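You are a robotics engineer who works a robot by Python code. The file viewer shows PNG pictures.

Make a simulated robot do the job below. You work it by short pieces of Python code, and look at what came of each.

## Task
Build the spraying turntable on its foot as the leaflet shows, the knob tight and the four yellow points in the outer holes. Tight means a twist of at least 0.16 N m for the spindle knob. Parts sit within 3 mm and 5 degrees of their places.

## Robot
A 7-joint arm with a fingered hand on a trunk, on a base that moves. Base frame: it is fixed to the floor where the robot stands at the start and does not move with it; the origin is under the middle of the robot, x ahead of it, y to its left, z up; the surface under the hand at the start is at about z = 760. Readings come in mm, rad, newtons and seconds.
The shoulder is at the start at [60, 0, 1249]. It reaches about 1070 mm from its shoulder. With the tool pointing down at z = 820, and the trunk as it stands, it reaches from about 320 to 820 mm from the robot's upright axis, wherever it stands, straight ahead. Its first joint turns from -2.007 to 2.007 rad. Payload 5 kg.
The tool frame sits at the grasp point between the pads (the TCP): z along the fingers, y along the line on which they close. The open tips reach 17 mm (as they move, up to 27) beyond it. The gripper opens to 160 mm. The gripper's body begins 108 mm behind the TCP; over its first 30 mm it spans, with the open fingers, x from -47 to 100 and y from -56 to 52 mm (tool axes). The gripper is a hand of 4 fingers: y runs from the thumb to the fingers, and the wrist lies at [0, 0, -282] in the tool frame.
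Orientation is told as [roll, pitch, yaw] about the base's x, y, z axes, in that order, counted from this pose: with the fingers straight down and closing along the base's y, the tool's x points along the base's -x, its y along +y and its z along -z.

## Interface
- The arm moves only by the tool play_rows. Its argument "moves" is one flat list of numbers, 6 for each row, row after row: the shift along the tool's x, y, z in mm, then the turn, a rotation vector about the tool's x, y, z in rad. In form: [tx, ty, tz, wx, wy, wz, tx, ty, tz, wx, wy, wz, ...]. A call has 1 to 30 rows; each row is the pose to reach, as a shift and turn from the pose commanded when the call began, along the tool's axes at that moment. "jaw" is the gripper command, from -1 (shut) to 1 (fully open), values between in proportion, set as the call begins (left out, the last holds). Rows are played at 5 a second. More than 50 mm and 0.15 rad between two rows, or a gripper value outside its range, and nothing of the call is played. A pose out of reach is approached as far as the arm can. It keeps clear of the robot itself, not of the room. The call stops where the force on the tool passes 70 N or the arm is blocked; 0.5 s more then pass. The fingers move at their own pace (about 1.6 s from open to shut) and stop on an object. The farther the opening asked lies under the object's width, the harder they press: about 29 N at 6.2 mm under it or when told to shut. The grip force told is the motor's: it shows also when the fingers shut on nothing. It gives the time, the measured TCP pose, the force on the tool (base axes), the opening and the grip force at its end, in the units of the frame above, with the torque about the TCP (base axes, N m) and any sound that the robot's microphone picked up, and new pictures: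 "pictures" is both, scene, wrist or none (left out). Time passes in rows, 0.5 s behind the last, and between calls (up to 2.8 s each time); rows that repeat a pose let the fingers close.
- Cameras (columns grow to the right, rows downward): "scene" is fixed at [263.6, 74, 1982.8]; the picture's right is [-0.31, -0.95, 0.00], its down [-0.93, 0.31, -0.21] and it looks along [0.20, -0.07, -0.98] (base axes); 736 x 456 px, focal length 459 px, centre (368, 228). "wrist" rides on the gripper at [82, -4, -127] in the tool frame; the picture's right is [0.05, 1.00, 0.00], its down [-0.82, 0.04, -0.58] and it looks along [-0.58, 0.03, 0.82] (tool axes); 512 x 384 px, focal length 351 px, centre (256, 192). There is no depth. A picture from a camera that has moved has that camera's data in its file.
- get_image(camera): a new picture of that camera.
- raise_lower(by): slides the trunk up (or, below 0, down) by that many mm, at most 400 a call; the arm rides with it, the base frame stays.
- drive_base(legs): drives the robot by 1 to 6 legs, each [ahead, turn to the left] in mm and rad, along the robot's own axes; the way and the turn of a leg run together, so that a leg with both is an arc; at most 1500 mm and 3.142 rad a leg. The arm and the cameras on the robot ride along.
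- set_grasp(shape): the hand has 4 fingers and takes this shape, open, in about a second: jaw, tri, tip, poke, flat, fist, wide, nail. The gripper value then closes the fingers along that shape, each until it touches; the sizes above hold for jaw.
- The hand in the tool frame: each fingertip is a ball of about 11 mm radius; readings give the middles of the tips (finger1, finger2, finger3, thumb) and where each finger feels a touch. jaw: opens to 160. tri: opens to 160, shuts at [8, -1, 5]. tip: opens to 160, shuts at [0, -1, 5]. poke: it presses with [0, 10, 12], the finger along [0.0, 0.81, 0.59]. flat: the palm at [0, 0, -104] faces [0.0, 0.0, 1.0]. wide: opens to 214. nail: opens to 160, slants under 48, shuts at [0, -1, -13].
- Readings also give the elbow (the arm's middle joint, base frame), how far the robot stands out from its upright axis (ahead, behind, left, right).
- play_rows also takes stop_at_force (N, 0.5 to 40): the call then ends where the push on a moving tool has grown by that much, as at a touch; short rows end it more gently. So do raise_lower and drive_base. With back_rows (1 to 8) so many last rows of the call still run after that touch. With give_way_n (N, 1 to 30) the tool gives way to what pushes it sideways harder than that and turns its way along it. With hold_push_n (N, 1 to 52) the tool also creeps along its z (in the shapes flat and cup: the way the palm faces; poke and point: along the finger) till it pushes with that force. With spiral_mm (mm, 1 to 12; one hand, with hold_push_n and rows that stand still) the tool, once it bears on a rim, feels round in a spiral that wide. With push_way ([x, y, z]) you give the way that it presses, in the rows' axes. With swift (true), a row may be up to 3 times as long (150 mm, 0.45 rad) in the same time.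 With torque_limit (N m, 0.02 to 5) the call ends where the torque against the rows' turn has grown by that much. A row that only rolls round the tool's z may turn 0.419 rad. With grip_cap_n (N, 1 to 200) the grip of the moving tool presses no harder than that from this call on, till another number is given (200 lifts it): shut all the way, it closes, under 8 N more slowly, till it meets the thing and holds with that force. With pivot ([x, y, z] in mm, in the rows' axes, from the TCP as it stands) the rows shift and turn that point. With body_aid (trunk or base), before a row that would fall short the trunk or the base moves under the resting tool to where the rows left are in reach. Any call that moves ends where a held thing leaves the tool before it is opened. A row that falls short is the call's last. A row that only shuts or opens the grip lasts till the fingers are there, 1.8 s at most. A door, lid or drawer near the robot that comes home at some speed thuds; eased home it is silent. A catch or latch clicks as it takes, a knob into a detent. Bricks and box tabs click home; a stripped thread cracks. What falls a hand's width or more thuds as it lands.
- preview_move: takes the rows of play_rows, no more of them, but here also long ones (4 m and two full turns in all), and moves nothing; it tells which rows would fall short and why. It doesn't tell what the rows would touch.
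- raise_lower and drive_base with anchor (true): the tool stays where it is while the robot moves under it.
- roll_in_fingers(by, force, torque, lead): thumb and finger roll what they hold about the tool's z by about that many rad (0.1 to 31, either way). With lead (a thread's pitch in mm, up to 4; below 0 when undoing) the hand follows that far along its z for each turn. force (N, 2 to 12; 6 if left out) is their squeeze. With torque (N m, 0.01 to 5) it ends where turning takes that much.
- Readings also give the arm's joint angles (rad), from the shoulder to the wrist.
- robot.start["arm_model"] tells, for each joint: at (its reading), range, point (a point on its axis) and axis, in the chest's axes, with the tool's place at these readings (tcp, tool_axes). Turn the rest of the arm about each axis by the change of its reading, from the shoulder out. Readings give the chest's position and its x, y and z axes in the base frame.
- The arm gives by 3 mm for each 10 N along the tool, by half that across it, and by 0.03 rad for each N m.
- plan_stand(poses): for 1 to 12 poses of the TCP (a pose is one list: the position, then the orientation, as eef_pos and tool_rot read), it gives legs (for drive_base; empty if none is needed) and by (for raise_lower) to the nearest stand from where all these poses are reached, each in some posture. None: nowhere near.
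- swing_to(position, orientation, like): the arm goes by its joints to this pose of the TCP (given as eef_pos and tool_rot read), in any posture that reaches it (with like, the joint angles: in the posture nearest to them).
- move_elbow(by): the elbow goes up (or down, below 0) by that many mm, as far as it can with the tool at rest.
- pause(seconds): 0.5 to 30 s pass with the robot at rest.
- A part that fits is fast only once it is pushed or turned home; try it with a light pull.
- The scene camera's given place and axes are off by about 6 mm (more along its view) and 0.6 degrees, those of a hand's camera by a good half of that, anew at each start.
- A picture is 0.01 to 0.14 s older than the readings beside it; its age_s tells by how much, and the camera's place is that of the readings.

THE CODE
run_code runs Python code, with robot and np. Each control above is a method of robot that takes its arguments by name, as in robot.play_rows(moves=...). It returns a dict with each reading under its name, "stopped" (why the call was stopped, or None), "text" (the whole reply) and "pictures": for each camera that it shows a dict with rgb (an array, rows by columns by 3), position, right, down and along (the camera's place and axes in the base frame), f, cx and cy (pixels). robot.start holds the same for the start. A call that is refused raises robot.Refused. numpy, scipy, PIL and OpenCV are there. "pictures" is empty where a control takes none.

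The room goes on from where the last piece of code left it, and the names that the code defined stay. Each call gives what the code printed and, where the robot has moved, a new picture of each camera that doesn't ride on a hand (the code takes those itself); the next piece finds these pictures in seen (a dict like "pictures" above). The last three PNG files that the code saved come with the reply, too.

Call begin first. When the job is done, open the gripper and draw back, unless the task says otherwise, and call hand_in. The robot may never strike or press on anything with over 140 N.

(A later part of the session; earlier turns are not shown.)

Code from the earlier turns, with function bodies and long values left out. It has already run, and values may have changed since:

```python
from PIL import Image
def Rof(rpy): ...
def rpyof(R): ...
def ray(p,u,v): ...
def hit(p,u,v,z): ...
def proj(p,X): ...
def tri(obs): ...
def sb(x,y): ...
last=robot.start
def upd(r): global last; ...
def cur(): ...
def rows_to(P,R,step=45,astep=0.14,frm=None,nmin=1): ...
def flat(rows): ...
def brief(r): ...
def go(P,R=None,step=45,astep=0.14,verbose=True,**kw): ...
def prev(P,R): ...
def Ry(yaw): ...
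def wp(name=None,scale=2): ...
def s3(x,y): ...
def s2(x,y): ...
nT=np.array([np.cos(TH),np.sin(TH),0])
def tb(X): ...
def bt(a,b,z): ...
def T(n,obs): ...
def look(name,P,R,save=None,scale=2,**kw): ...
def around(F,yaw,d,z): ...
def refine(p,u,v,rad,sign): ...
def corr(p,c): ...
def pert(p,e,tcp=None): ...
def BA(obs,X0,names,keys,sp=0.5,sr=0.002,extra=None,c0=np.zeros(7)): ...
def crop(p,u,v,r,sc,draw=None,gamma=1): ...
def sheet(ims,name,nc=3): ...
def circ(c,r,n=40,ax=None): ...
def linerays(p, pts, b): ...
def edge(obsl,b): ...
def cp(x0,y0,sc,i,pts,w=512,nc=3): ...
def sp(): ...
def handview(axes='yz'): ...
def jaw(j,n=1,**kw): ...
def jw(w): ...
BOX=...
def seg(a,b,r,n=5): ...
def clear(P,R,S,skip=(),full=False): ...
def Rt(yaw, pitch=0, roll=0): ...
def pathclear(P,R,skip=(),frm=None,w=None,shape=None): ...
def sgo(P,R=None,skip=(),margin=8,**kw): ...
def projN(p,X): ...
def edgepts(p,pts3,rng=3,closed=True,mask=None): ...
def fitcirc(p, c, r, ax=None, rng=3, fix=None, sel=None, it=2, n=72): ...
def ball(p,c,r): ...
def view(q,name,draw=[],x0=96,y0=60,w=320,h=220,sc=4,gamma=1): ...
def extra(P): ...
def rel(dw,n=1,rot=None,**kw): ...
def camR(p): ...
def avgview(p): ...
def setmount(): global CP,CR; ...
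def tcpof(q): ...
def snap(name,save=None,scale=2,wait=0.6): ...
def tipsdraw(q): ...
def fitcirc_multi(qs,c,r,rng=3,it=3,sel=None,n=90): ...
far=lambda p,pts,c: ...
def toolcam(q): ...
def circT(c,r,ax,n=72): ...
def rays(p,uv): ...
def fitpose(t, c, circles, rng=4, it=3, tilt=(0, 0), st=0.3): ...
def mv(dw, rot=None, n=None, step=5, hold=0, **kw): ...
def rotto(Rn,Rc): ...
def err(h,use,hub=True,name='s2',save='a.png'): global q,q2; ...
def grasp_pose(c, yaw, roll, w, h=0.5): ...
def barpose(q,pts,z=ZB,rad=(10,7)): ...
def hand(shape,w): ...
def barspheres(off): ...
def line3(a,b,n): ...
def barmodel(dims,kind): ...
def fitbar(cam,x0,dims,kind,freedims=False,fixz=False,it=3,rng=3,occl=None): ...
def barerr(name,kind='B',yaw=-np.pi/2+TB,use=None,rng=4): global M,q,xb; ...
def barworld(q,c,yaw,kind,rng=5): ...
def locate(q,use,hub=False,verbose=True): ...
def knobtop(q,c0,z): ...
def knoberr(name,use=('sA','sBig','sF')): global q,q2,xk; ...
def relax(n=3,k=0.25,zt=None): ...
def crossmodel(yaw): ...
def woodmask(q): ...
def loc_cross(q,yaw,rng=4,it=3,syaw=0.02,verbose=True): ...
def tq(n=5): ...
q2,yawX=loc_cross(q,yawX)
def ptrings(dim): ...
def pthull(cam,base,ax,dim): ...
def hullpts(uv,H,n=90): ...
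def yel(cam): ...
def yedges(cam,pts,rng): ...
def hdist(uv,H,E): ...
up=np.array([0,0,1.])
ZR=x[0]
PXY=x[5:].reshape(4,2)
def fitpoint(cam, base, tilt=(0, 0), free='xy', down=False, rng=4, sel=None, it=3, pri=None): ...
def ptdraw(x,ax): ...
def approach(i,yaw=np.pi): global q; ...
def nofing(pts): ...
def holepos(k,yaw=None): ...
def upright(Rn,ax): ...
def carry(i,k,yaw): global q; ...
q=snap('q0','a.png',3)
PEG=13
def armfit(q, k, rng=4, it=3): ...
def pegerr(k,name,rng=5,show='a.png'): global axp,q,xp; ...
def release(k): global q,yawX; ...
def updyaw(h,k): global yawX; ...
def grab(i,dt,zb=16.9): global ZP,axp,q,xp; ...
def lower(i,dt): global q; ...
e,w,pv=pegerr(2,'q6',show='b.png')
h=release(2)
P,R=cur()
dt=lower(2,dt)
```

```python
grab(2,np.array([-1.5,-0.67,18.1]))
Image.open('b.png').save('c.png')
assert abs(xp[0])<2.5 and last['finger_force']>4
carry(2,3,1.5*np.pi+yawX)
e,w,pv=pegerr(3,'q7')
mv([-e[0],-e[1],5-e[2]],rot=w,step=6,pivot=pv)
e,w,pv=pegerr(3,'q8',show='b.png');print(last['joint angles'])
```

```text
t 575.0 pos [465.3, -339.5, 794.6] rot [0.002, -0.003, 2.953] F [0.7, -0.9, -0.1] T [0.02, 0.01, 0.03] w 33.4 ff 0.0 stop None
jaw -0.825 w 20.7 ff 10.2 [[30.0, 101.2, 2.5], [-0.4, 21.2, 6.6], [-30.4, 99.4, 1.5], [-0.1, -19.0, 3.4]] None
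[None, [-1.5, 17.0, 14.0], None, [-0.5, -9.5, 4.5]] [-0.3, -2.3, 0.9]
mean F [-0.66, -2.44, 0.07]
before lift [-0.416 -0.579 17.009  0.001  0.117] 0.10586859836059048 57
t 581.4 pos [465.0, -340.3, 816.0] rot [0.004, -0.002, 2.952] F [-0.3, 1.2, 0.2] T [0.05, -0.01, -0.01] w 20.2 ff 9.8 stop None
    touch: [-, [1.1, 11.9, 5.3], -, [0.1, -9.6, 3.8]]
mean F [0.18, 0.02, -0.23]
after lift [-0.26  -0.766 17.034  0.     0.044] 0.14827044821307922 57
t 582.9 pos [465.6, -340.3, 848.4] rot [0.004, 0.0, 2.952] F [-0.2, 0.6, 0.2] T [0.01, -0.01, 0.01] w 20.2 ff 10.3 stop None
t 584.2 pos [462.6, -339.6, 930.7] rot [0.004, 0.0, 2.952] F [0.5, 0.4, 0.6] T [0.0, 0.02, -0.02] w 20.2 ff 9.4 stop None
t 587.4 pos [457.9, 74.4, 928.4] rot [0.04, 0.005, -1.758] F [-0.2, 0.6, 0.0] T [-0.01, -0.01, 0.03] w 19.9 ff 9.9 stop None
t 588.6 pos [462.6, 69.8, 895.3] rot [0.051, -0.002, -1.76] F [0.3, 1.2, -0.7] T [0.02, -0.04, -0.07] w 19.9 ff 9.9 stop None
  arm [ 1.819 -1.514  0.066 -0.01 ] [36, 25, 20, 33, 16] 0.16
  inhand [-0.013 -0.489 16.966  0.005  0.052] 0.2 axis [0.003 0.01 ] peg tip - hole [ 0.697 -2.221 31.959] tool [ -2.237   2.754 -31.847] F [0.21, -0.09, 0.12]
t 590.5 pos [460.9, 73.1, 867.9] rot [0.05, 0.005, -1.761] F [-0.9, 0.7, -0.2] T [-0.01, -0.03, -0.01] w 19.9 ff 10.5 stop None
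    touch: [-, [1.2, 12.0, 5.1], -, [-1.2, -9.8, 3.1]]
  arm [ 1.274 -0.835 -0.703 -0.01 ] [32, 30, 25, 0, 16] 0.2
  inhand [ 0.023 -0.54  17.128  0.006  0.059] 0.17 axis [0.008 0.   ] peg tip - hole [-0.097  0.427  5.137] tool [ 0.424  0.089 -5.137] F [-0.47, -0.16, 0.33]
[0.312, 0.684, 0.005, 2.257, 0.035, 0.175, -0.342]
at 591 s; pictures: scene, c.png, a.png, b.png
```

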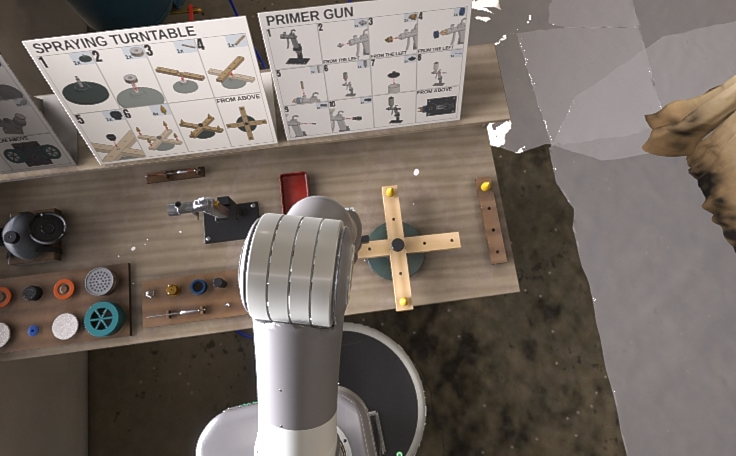

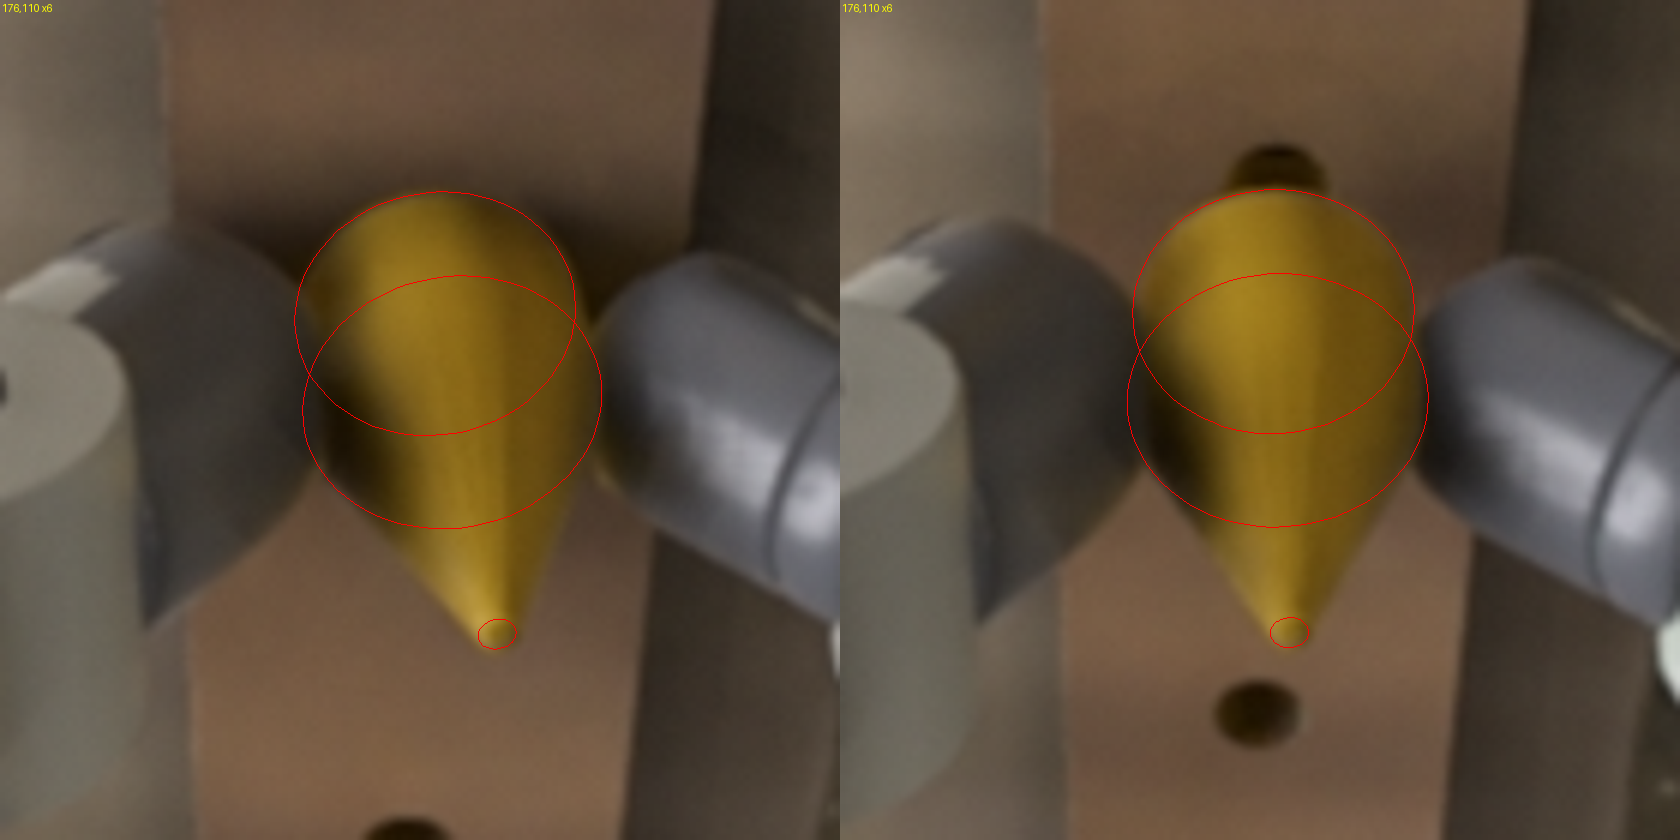

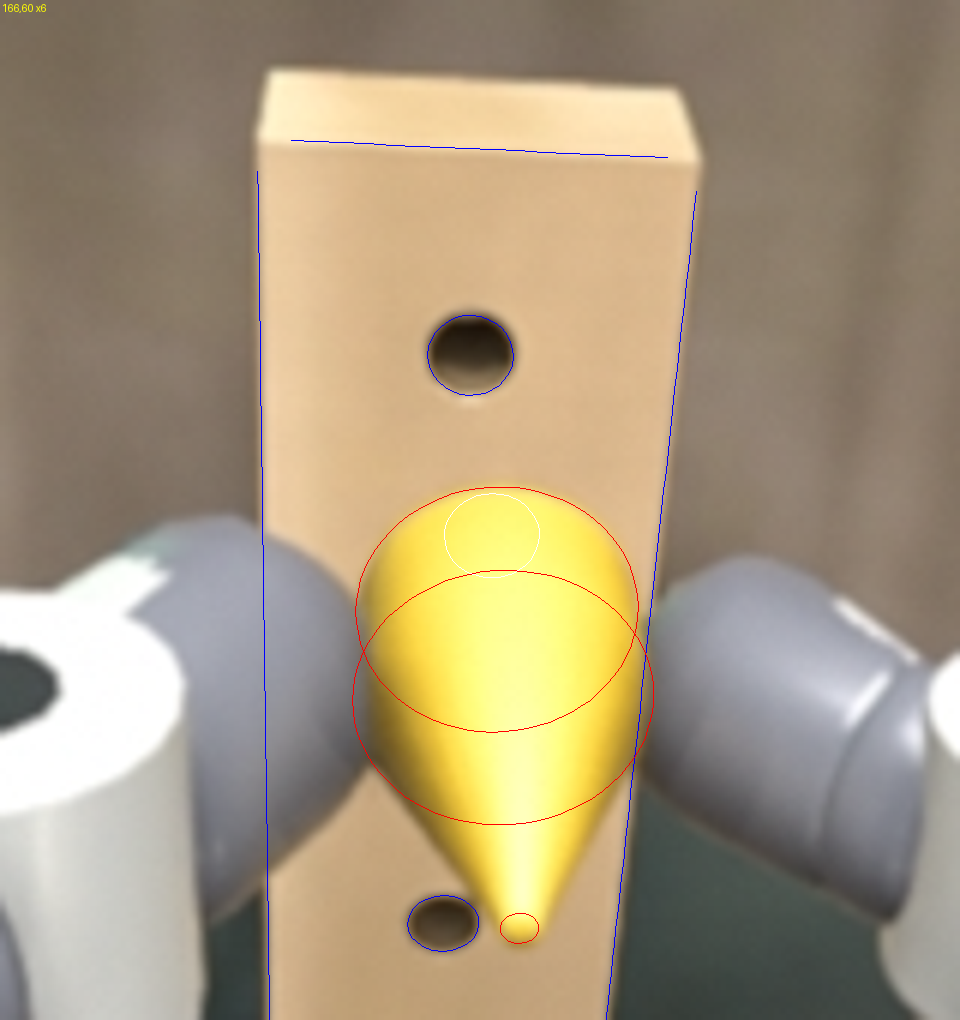

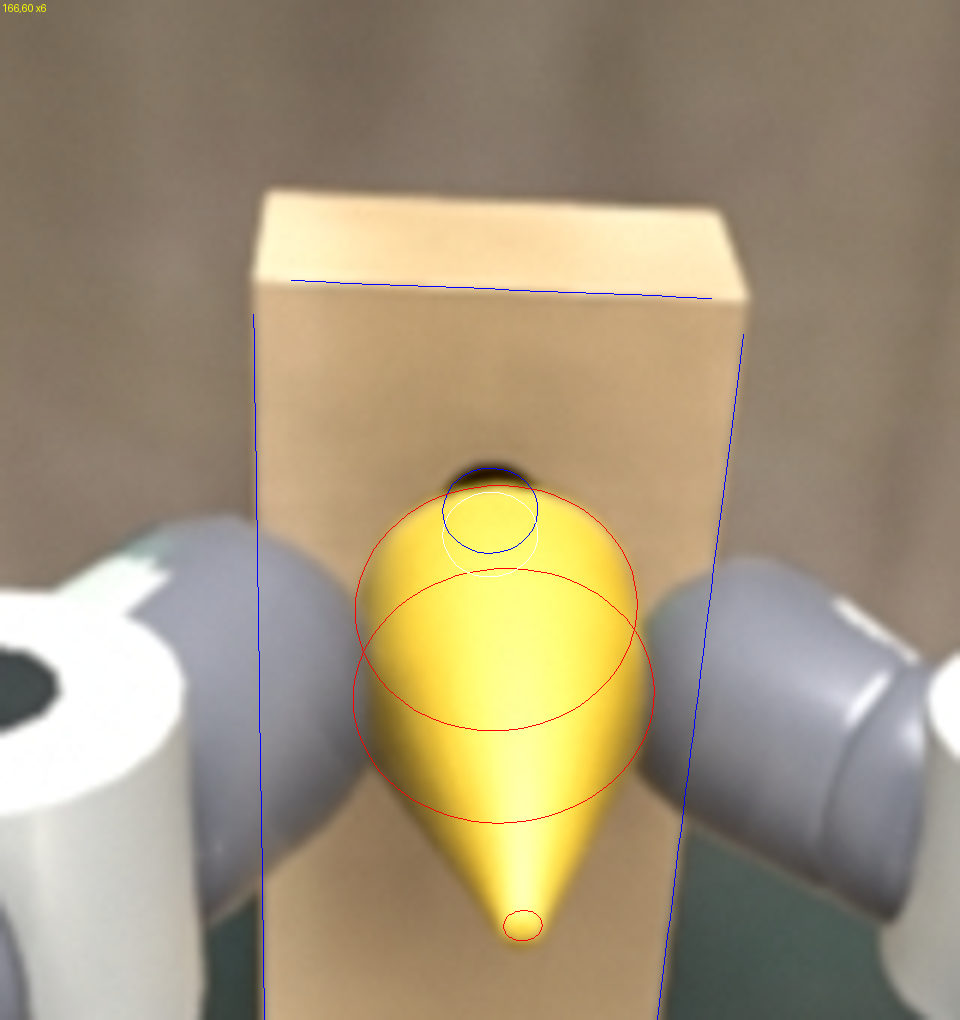

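```python
print(e)
r=mv([-e[0]*0.7,-e[1]*0.7,-(e[2]+PEG+0.5)],step=0.7,stop_at_force=2.2)
print(r['text'][:900])
e,w,pv=pegerr(3,'q9',show='b.png')
print(e,w)
```

```text
[-0.097  0.427  5.137]
t 596.7 pos [463.2, 73.4, 849.7] rot [0.052, 0.003, -1.761] F [0.5, 0.8, 0.9] T [0.01, 0.0, -0.01] w 18.7 ff 10.2 stop None
    touch: [-, [0.9, 12.8, 7.0], -, [0.0, -9.3, 4.0]]
time_s: 596.7
eef_pos: [463.2, 73.4, 849.7]
tool_rot: [0.052, 0.003, -1.761]
contact_force: [0.5, 0.8, 0.9]
torque: [0.01, 0.0, -0.01]
grip_width: 18.7
finger_force: 10.2
shape: tip
fingertips: [[29.4, 94.0, 3.8], [-0.1, 21.4, 7.3], [-30.2, 94.5, 5.1], [0.3, -18.9, 2.2]]
touch: [-, [0.9, 12.8, 7.0], -, [0.0, -9.3, 4.0]]
joint angles: [0.318, 0.738, 0.01, 2.236, 0.044, 0.136, -0.333]
elbow: [349.7, 112.7, 1512.4]
joints allow a turn about the tool's z of: [4.712, -3.84]
trunk travel left (down, up): [-861.0, 129.0]
robot x, y, heading: [29.2, 240.1, -0.1]
stands out: [561.0, 302.0, 345.0, 345.0]
chest position: [26.9, 238.9, 1252.6]
chest axes: [[0.9947, -0.103, 0.0], [0.103, 0.9947, 0.0], [0.0001, 0.0, 1.0]]
  arm [ 2.91   1.107  0.156 -0.018] [35, 34, 25, 0, 16] 0.19
  inhand [ 0.185 -0.375 17.102 -0.     0.115] 0.1 axis [ 0.061 -0.015] peg tip - hole [ -0.216  -1.315 -13.388] tool [-1.379 -0.656 13.367] F [-0.06, 0.23, 0.62]
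[ -0.216  -1.315 -13.388] [-0.015 -0.061  0.   ]
at 597 s; pictures: scene, b.png
```

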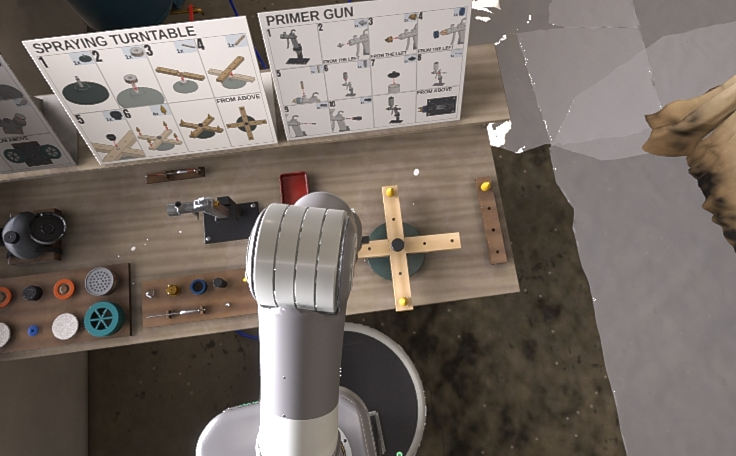

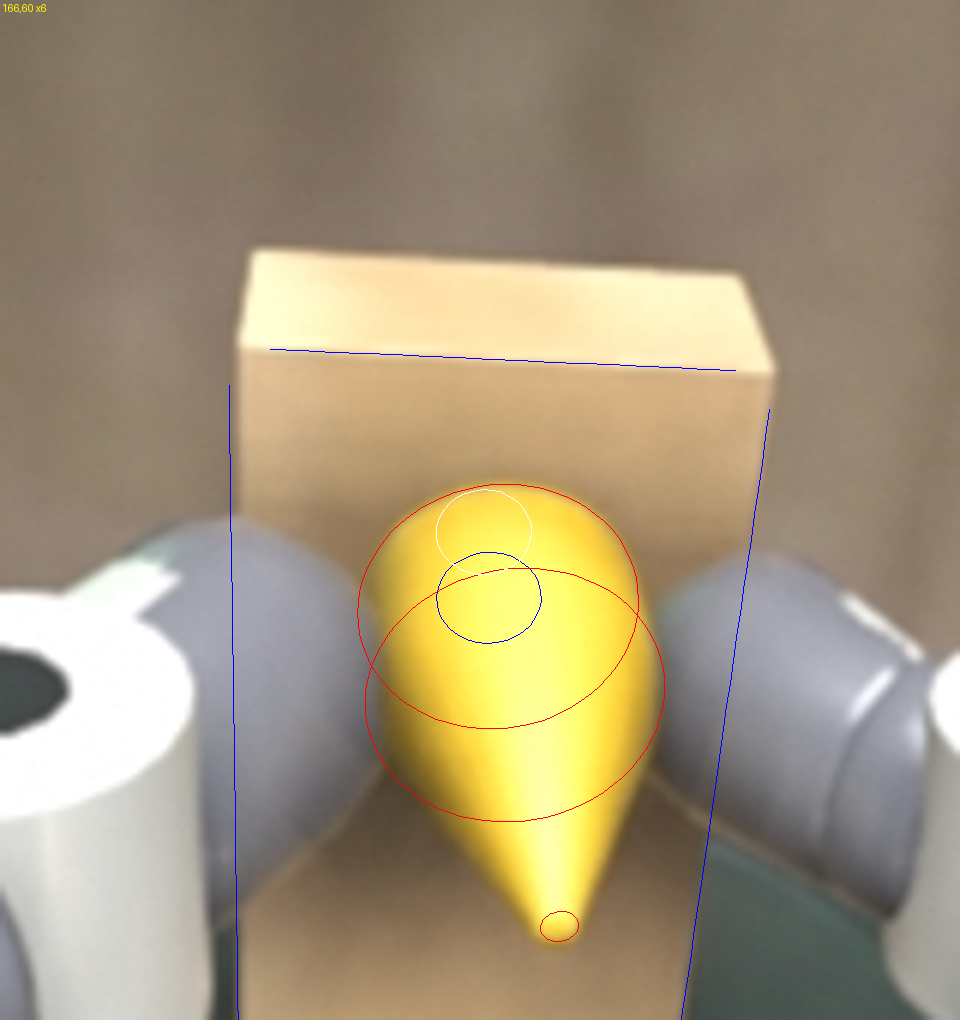

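```python
r=mv([0,0,-1.2],n=2,stop_at_force=2.2)
h=release(3);updyaw(h,3)
print(yawX)
```

```text
t 598.1 pos [462.4, 71.8, 848.9] rot [0.052, 0.003, -1.761] F [0.9, 0.0, 0.3] T [-0.03, -0.01, 0.0] w 18.7 ff 10.3 stop None
    touch: [-, [0.5, 13.4, 7.8], -, [0.2, -8.6, 4.2]]
jaw -0.688 w 24.5 ff 0.2 [[30.3, 96.0, 3.1], [0.2, 23.9, 7.1], [-30.1, 95.9, 4.0], [0.1, -21.5, 2.8]] None
t 600.2 pos [462.9, 71.9, 852.7] rot [0.052, 0.003, -1.761] F [0.6, 0.0, -0.2] T [0.03, -0.02, 0.0] w 23.5 ff 0.1 stop None
jaw -0.588 w 31.8 ff 0.0 [[29.9, 123.9, -15.3], [0.8, 26.9, 7.6], [-30.2, 124.0, -14.2], [0.1, -28.8, 4.0]] None
t 602.6 pos [461.5, 72.3, 897.6] rot [0.052, 0.003, -1.761] F [-0.1, -0.8, -0.3] T [0.01, -0.01, -0.01] w 32.0 ff 0.0 stop None
  arm [ 2.324 -0.712 -0.751 -0.019] [34, 25, 25, 1, 16] 0.19
point base - hole [ 0.252 -1.67  -3.544] 0.1708247058562442
yawX -0.02409039107509603
-0.02409039107509603
at 603 s; pictures: scene, a.png
```

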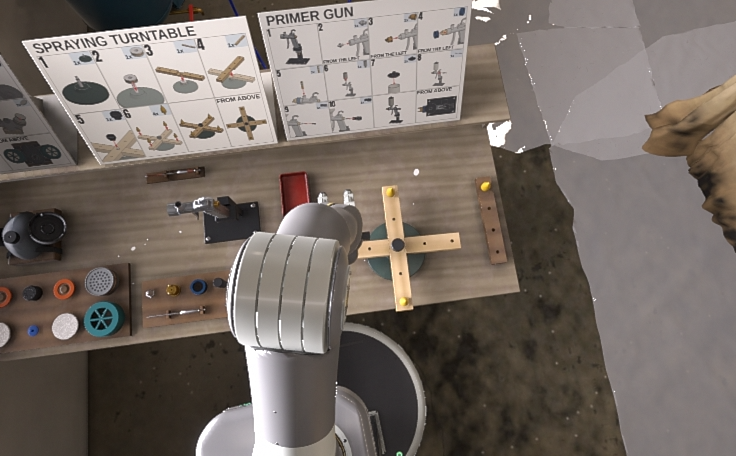

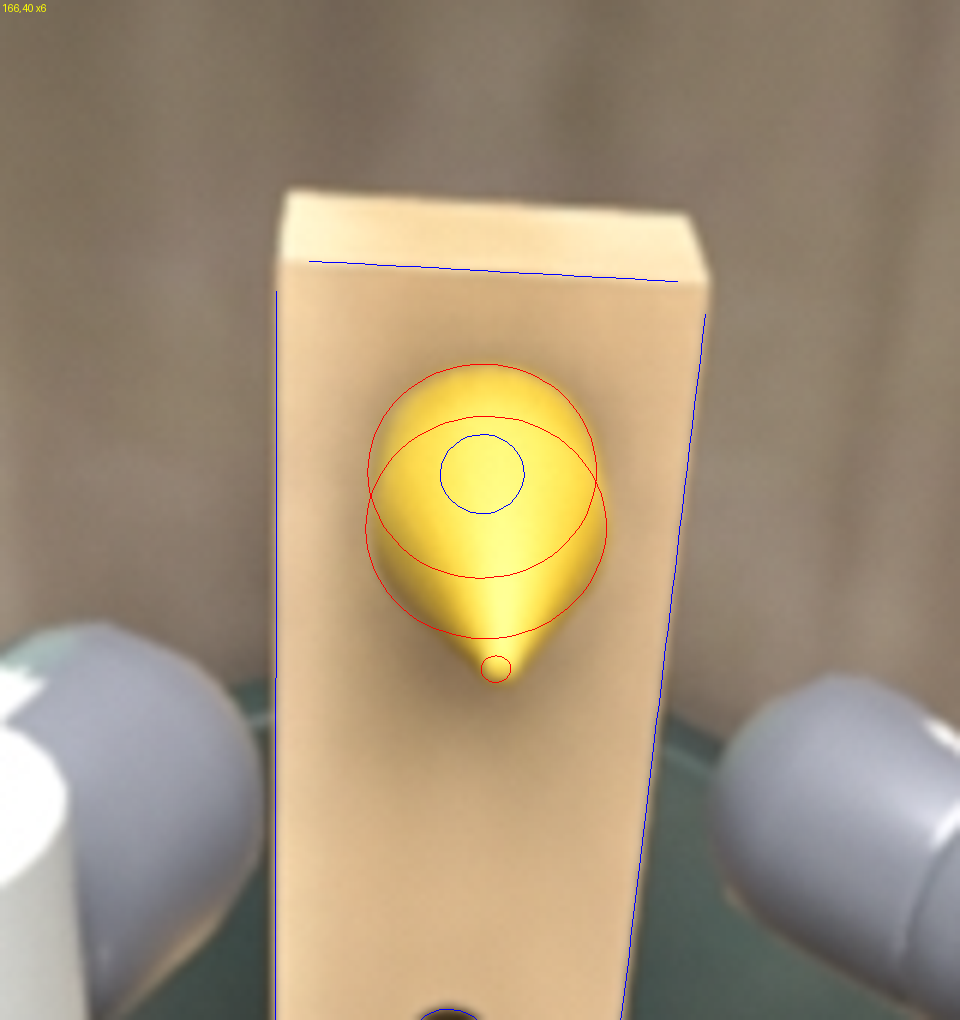

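```python
P,R=cur()
sgo(np.r_[P[:2],935],R,step=20)
Y4=np.pi-0.2
sgo(np.r_[PXY[3]-nT*30,935],Rt(Y4),step=30,astep=0.12)
print(tb(cur()[0]))
q=snap('o3',save=True) if False else snap('o3')
view(q,'a.png',ptdraw(np.r_[PXY[3],ZR,0,0],up),x0=0,y0=0,w=512,h=384,sc=2)
```

```text
t 604.1 pos [463.2, 71.6, 935.8] rot [0.052, 0.003, -1.761] F [-1.0, 0.4, -0.5] T [-0.01, 0.0, -0.02] w 32.0 ff 0.1 stop None
Traceback (most recent call last):
  File "code106", line 4, in <module>
    sgo(np.r_[PXY[3]-nT*30,935],Rt(Y4),step=30,astep=0.12)
              ~~~~~~^~~~~~
ValueError: operands could not be broadcast together with shapes (2,) (3,)
at 604 s; pictures: scene
```

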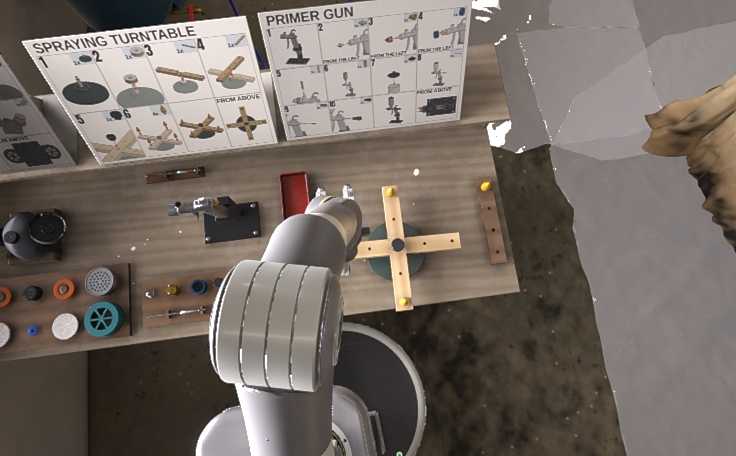

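```python
print(BOX)
print(PXY, [tb(np.r_[p,0]) for p in PXY])
```

```text
{'shelf': (690, 1000, -320, 1500, 921, 946), 'gunbody': (546, 582, 412, 534, 942, 982), 'guntop': (550, 580, 412, 511, 942, 1020), 'trigger': (554, 576, 483, 510, 867, 950), 'post': (545, 620, 396, 460, 697, 950), 'plate': (522, 622, 366, 520, 697, 773), 'needle': (710, 745, 508, 672, 697, 792), 'board1': (300, 442, 230, 688, 700, 776), 'items1': (380, 428, 380, 680, 697, 830), 'cup': (360, 445, 305, 390, 697, 935), 'board2': (290, 492, 710, 1300, 697, 830), 'mask': (470, 680, 875, 1080, 700, 930), 'tray': (495, 715, 228, 312, 697, 795), 'crossB': (416, 460, -146, 178, 812, 835), 'crossA': (276, 600, -6, 38, 812, 835), 'knobon': (420, 456, -2, 34, 833, 858), 'pt3': (np.float64(568.9974177927494), np.float64(590.9974177927494), np.float64(-259.43925525285016), np.float64(-237.43925525285016), 700, 820), 'rack': (368, 612, -271, -229, 700, 778), 'in0': (np.float64(287.32924428183884), np.float64(309.32924428183884), np.float64(8.572849106434791), np.float64(30.57284910643479), 833, 875), 'in2': (np.float64(567.4363543311225), np.float64(589.4363543311225), np.float64(4.402792997579258), np.float64(26.402792997579258), 833, 875), 'in3': (np.float64(430.942230129277), np.float64(452.942230129277), np.float64(145.07753168086495), np.float64(167.07753168086495), 833, 875)}
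[[ 347.3   -318.64 ]
 [ 406.777 -329.507]
 [ 465.603 -340.555]
 [ 524.401 -350.888]] [array([ 399.986, -249.318,    0.   ]), array([ 460.448, -249.059,    0.   ]), array([ 520.302, -249.098,    0.   ]), array([ 579.997, -248.439,    0.   ])]
at 604 s; pictures: none, as the robot has not moved
```

```python
S=hand('tip',32)
for dy in (-0.9,-0.7,-0.5,-0.35,-0.2,0,0.2,0.35,0.5,0.7):
    print(dy,[ (z,clear(np.r_[PXY[3],z],Rt(np.pi+dy),S,('pt3','rack'),True)[0]) for z in (795,)], [round(clear(np.r_[PXY[3],z],Rt(np.pi+dy),S,('pt3','rack')),1) for z in (795,812,830,850,880,935)])
```

```text
-0.9 [(795, {'shelf': 32.7, 'leaflet': 75.6, 'crossB': 120.3, 'crossA': 184.5, 'in2': 190.6})] [np.float64(32.7), np.float64(32.7), np.float64(33.8), np.float64(39.5), np.float64(36.2), np.float64(50.4)]
-0.7 [(795, {'shelf': 21.2, 'leaflet': 75.6, 'crossB': 131.5, 'crossA': 172.4, 'in2': 184.1})] [np.float64(21.2), np.float64(21.2), np.float64(22.6), np.float64(31.2), np.float64(46.5), np.float64(58.5)]
-0.5 [(795, {'shelf': 12.4, 'leaflet': 75.6, 'crossB': 130.8, 'crossA': 162.7, 'in2': 173.9})] [np.float64(12.4), np.float64(12.4), np.float64(14.1), np.float64(24.3), np.float64(44.7), np.float64(64.9)]
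-0.35 [(795, {'shelf': 7.7, 'leaflet': 75.6, 'crossB': 126.3, 'crossA': 157.6, 'in2': 168.2})] [np.float64(7.7), np.float64(7.7), np.float64(9.7), np.float64(20.9), np.float64(40.8), np.float64(70.2)]
-0.2 [(795, {'shelf': 4.9, 'leaflet': 75.6, 'crossB': 122.5, 'crossA': 154.5, 'in2': 164.6})] [np.float64(4.9), np.float64(4.9), np.float64(7.0), np.float64(19.0), np.float64(38.4), np.float64(68.1)]
0 [(795, {'shelf': 4.0, 'leaflet': 75.6, 'crossB': 107.9, 'crossA': 153.1, 'in2': 163.0})] [np.float64(4.0), np.float64(4.0), np.float64(6.2), np.float64(18.5), np.float64(37.7), np.float64(61.2)]
0.2 [(795, {'shelf': 6.5, 'leaflet': 75.6, 'crossB': 94.2, 'crossA': 154.5, 'in2': 164.5})] [np.float64(6.5), np.float64(6.5), np.float64(8.5), np.float64(20.1), np.float64(39.7), np.float64(41.0)]
0.35 [(795, {'shelf': 10.5, 'leaflet': 75.6, 'crossB': 85.0, 'crossA': 157.5, 'in2': 168.0})] [np.float64(10.5), np.float64(10.5), np.float64(12.3), np.float64(22.9), np.float64(37.6), np.float64(26.9)]
0.5 [(795, {'shelf': 16.2, 'leaflet': 75.6, 'crossB': 77.4, 'crossA': 162.1, 'in2': 173.5})] [np.float64(16.2), np.float64(16.2), np.float64(17.8), np.float64(27.2), np.float64(23.6), np.float64(14.3)]
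0.7 [(795, {'shelf': 26.3, 'crossB': 70.7, 'leaflet': 75.6, 'crossA': 170.4, 'in2': 183.5})] [np.float64(26.3), np.float64(26.3), np.float64(27.6), np.float64(27.2), np.float64(10.4), np.float64(-3.6)]
at 604 s; pictures: none, as the robot has not moved
```

```python
Y4=np.pi-0.35
sgo(np.r_[PXY[3],935]-nT*30,Rt(Y4),step=30,astep=0.12)
sgo(np.r_[PXY[3],880],Rt(Y4),step=20)
q=snap('o3')
view(q,'b.png',ptdraw(np.r_[PXY[3],ZR,0,0],up),x0=0,y0=0,w=512,h=384,sc=2)
jaw(jw(32),n=1,grip_cap_n=200)
R_=Rt(Y4);c=np.r_[PXY[3],0]
sgo(c+[0,0,850]+R_[:,1]*1.3,R_,step=15)
sgo(c+[0,0,812]+R_[:,1]*1.3,R_,step=6,skip=('pt3',),margin=4,stop_at_force=5)
q=snap('pa3');x,ax,e,E_=fitpoint(q,np.r_[PXY[3],ZR],rng=6,it=4);P,R=tcpof(q);dt=R.T@(x[:3]-P);print('point in tool',dt,e,len(E_),last['fingertips'])
view(q,'a.png',ptdraw(x,ax)+tipsdraw(q),x0=156,y0=90,w=200,h=150,sc=6)
```

```text
t 607.9 pos [493.6, -346.4, 931.9] rot [-0.004, -0.008, 2.608] F [-0.1, -0.2, -0.3] T [-0.01, 0.01, -0.05] w 32.0 ff 0.3 stop None
t 609.1 pos [525.1, -350.9, 879.6] rot [0.005, -0.001, 2.601] F [0.5, -0.4, 0.3] T [-0.01, 0.0, -0.04] w 32.0 ff 0.0 stop None
jaw -0.6 w 32.0 ff 0.0 [[29.9, 123.9, -15.3], [0.8, 26.9, 7.6], [-30.2, 124.0, -14.2], [0.1, -28.8, 4.0]] None
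t 610.9 pos [524.0, -351.0, 849.3] rot [-0.01, 0.006, 2.608] F [-0.3, 0.2, -0.6] T [0.03, 0.03, 0.01] w 32.0 ff 0.0 stop None
t 612.8 pos [523.5, -352.3, 812.7] rot [0.001, -0.003, 2.607] F [-0.4, 0.2, 0.4] T [0.02, -0.03, -0.04] w 32.0 ff 0.1 stop None
point in tool [ 0.49  -2.421 34.908] 0.2056022210900892 120 [[29.9, 123.9, -15.3], [0.8, 26.9, 7.6], [-30.2, 124.0, -14.2], [0.1, -28.8, 4.0]]
at 613 s; pictures: scene, b.png, a.png
```

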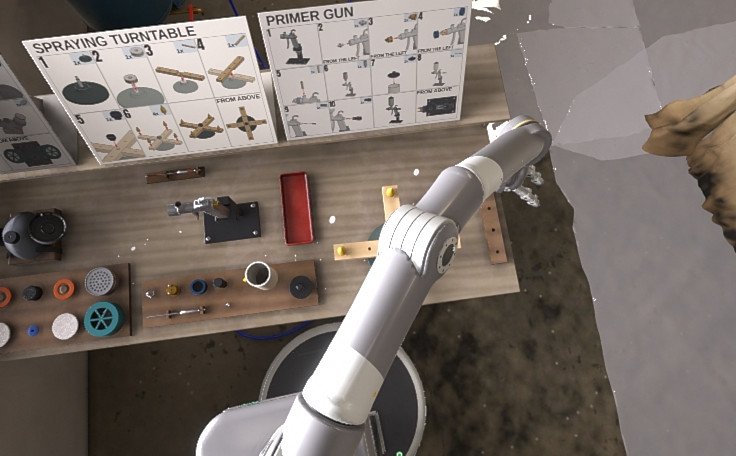

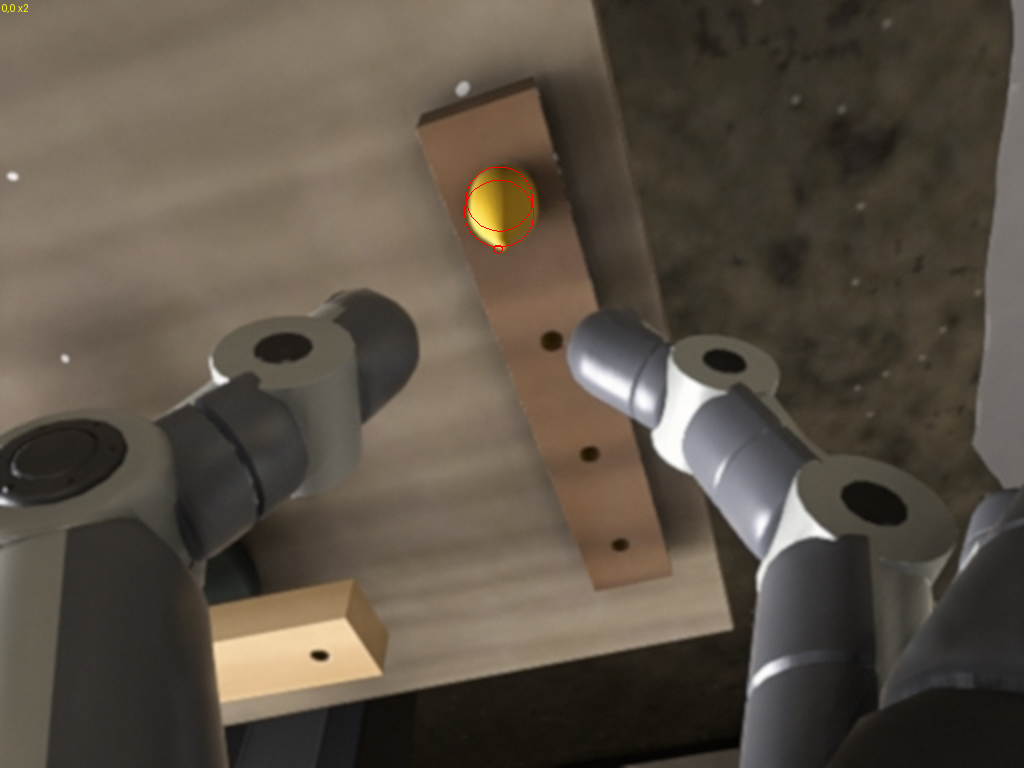

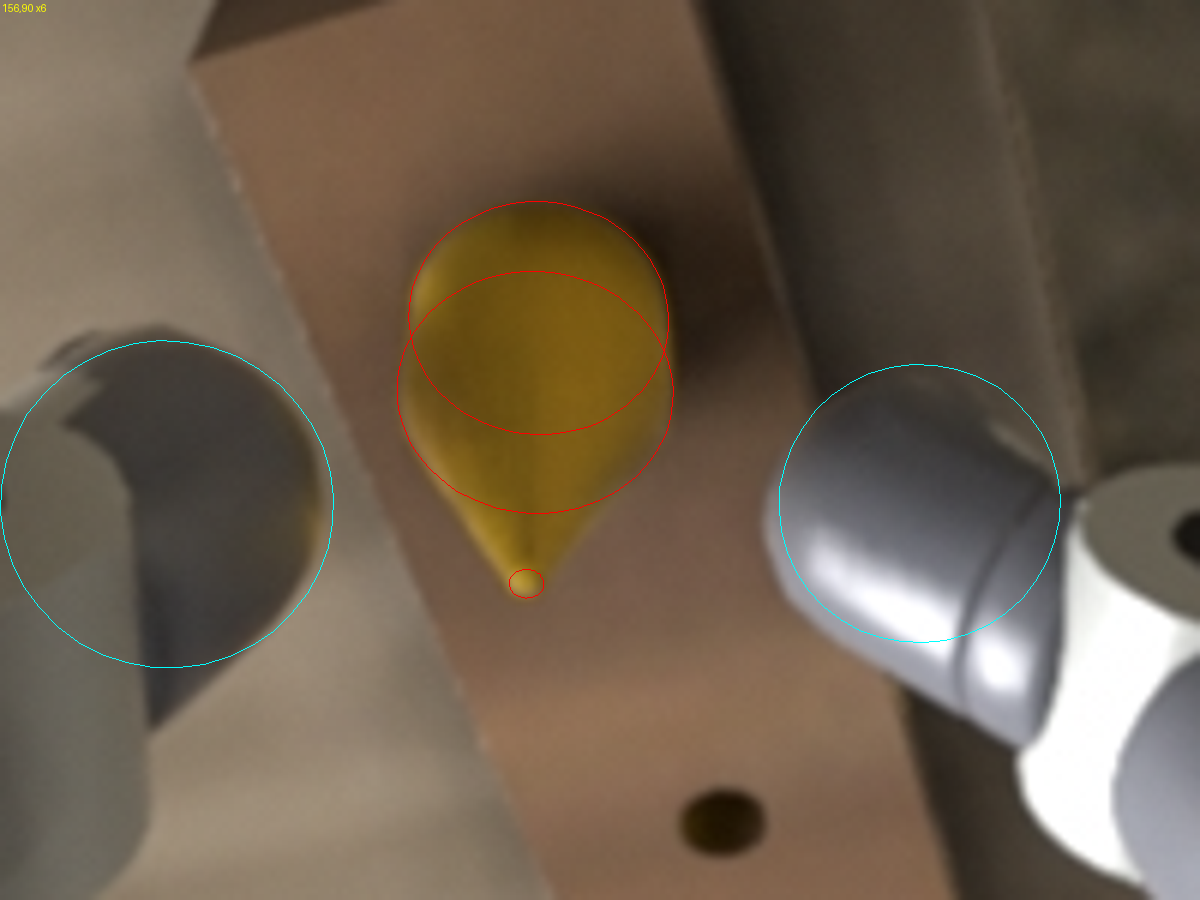

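```python
dt=lower(3,dt)
```

```text
t 614.9 pos [524.0, -351.2, 795.2] rot [0.003, -0.003, 2.607] F [-0.2, 0.0, -0.9] T [-0.02, -0.05, -0.02] w 32.0 ff 0.1 stop None
point in tool [ 0.484 -1.486 18.494] 0.28823293092568747 120 795.5182794877398 777.0186738855675
at 616 s; pictures: scene, a.png
```

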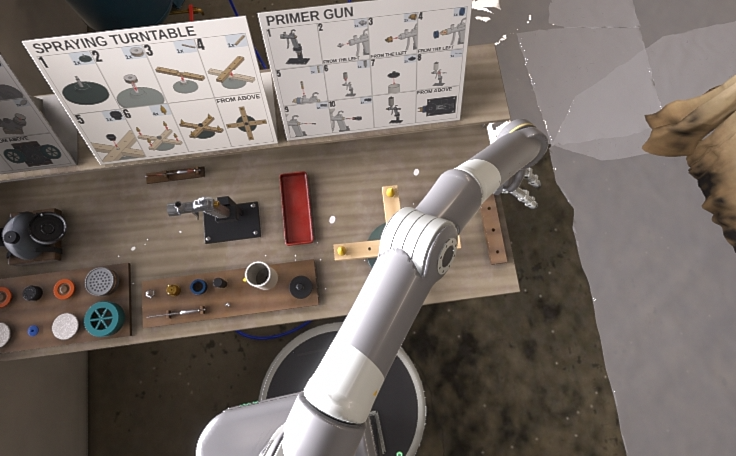

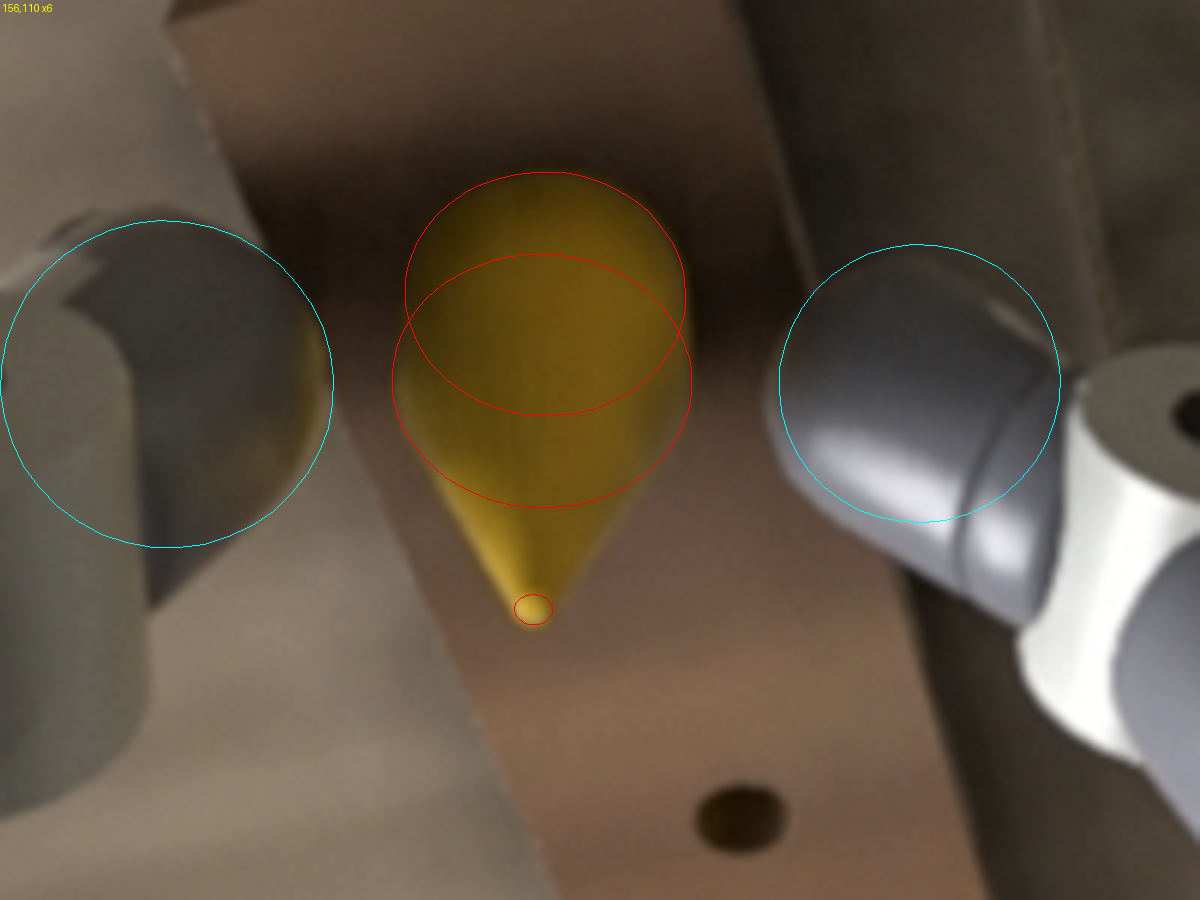

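```python
print(ZR)
grab(3,np.array([0.4,-1.4,17.9]),zb=17.0)
```

```text
778.0857378535496
t 616.2 pos [524.0, -351.4, 795.0] rot [0.003, -0.002, 2.607] F [-0.5, -0.3, 0.5] T [0.01, 0.0, -0.01] w 32.0 ff 0.1 stop None
jaw -0.825 w 22.3 ff 4.7 [[29.6, 102.1, 1.0], [0.8, 19.5, 4.8], [-30.2, 101.8, 0.5], [-0.8, -22.3, 3.2]] None
[None, [1.2, 11.0, 7.0], None, [1.2, -10.0, 4.4]] [1.0, 0.0, -0.1]
mean F [0.07, -0.51, 0.9]
before lift [ 0.774 -1.75  17.078  0.006  0.023] 0.11109723511099037 58
t 622.1 pos [523.8, -351.1, 815.3] rot [0.003, -0.002, 2.607] F [-0.6, 0.4, -0.1] T [-0.02, -0.01, 0.01] w 20.3 ff 4.8 stop None
    touch: [-, [-0.8, 11.0, 5.7], -, [2.3, -10.9, 3.5]]
mean F [-0.15, 0.03, -0.59]
after lift [ 0.686 -1.613 17.231  0.026  0.085] 0.11452918323214334 56
at 623 s; pictures: scene, b.png
```

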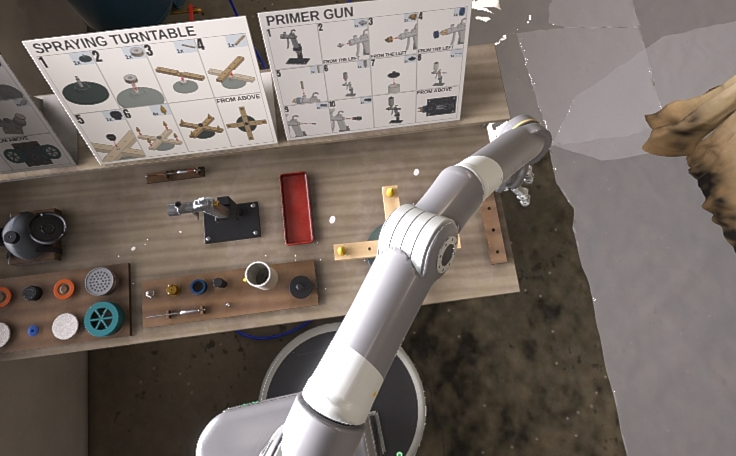

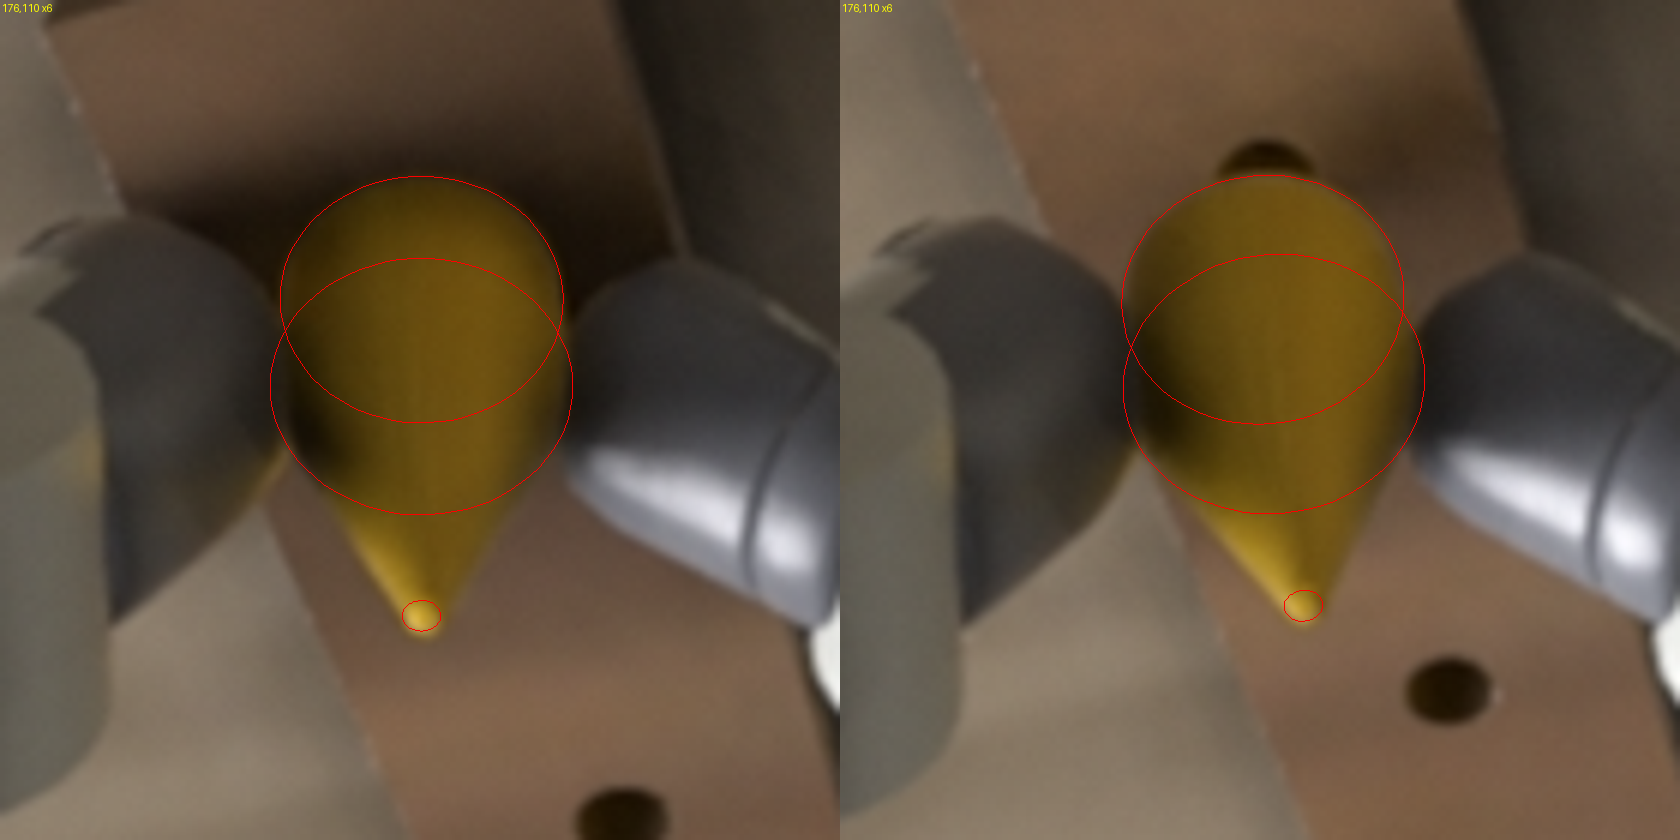

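```python
carry(3,1,np.pi/2+yawX)
e,w,pv=pegerr(1,'q10',show='a.png')
print(e,w)
```

```text
t 623.9 pos [496.0, -343.9, 851.2] rot [0.007, -0.005, 2.609] F [-0.9, 0.0, 0.6] T [0.0, 0.01, 0.0] w 20.4 ff 4.4 stop None
t 625.2 pos [494.3, -345.9, 929.4] rot [0.004, -0.006, 2.609] F [-0.2, -0.9, -1.0] T [0.0, 0.04, 0.0] w 20.4 ff 4.1 stop None
t 627.8 pos [404.1, -203.9, 929.7] rot [0.078, 0.025, 1.356] F [0.6, -0.6, 0.2] T [0.01, -0.02, -0.01] w 18.6 ff 4.5 stop None
t 629.0 pos [404.6, -198.4, 892.1] rot [0.079, 0.023, 1.368] F [-0.3, -0.6, 0.3] T [0.02, -0.03, 0.02] w 18.2 ff 4.6 stop None
  arm [-0.112  0.696  0.813 -0.003] [49, 28, 25, 33, 16] 0.13
  inhand [ 0.73  -1.886 17.304  0.068  0.085] 0.11 axis [-0.004 -0.043] peg tip - hole [-1.34   1.595 26.883] tool [ -0.648   4.022 -26.654] F [-0.76, -0.11, 0.26]
[-1.34   1.595 26.883] [-0.043  0.004  0.   ]
at 630 s; pictures: scene, a.png
```

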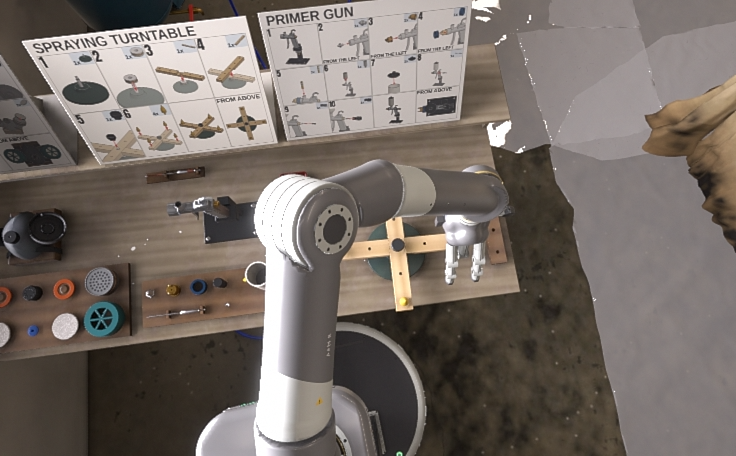

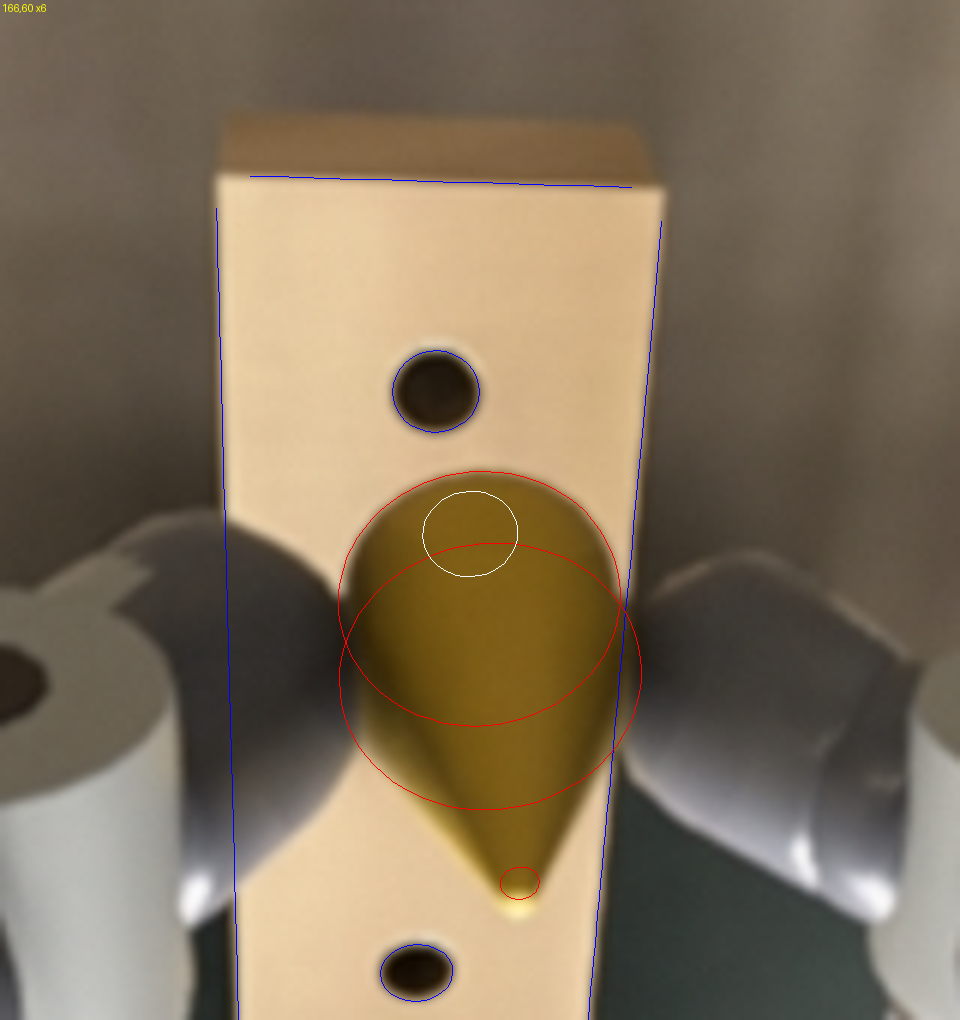

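```python
mv([-e[0],-(e[1]-0.55),5-e[2]],step=5,stop_at_force=3)
e,w,pv=pegerr(1,'q11',show='a.png')
print(e,w)
```

```text
t 631.0 pos [407.9, -198.8, 869.6] rot [0.09, 0.024, 1.368] F [0.0, 0.6, 1.0] T [-0.02, 0.01, -0.01] w 18.2 ff 4.6 stop None
    touch: [-, [0.6, 11.2, 5.9], -, [0.8, -11.2, 5.0]]
  arm [ 1.046  0.639  0.76  -0.004] [33, 31, 25, 13, 16] 0.2
  inhand [ 0.779 -1.881 17.308  0.066  0.084] 0.19 axis [-0.003 -0.041] peg tip - hole [0.728 0.234 5.982] tool [-0.232 -0.131 -6.025] F [0.12, 0.04, -0.07]
[0.728 0.234 5.982] [-0.041  0.003  0.   ]
at 632 s; pictures: scene, a.png
```

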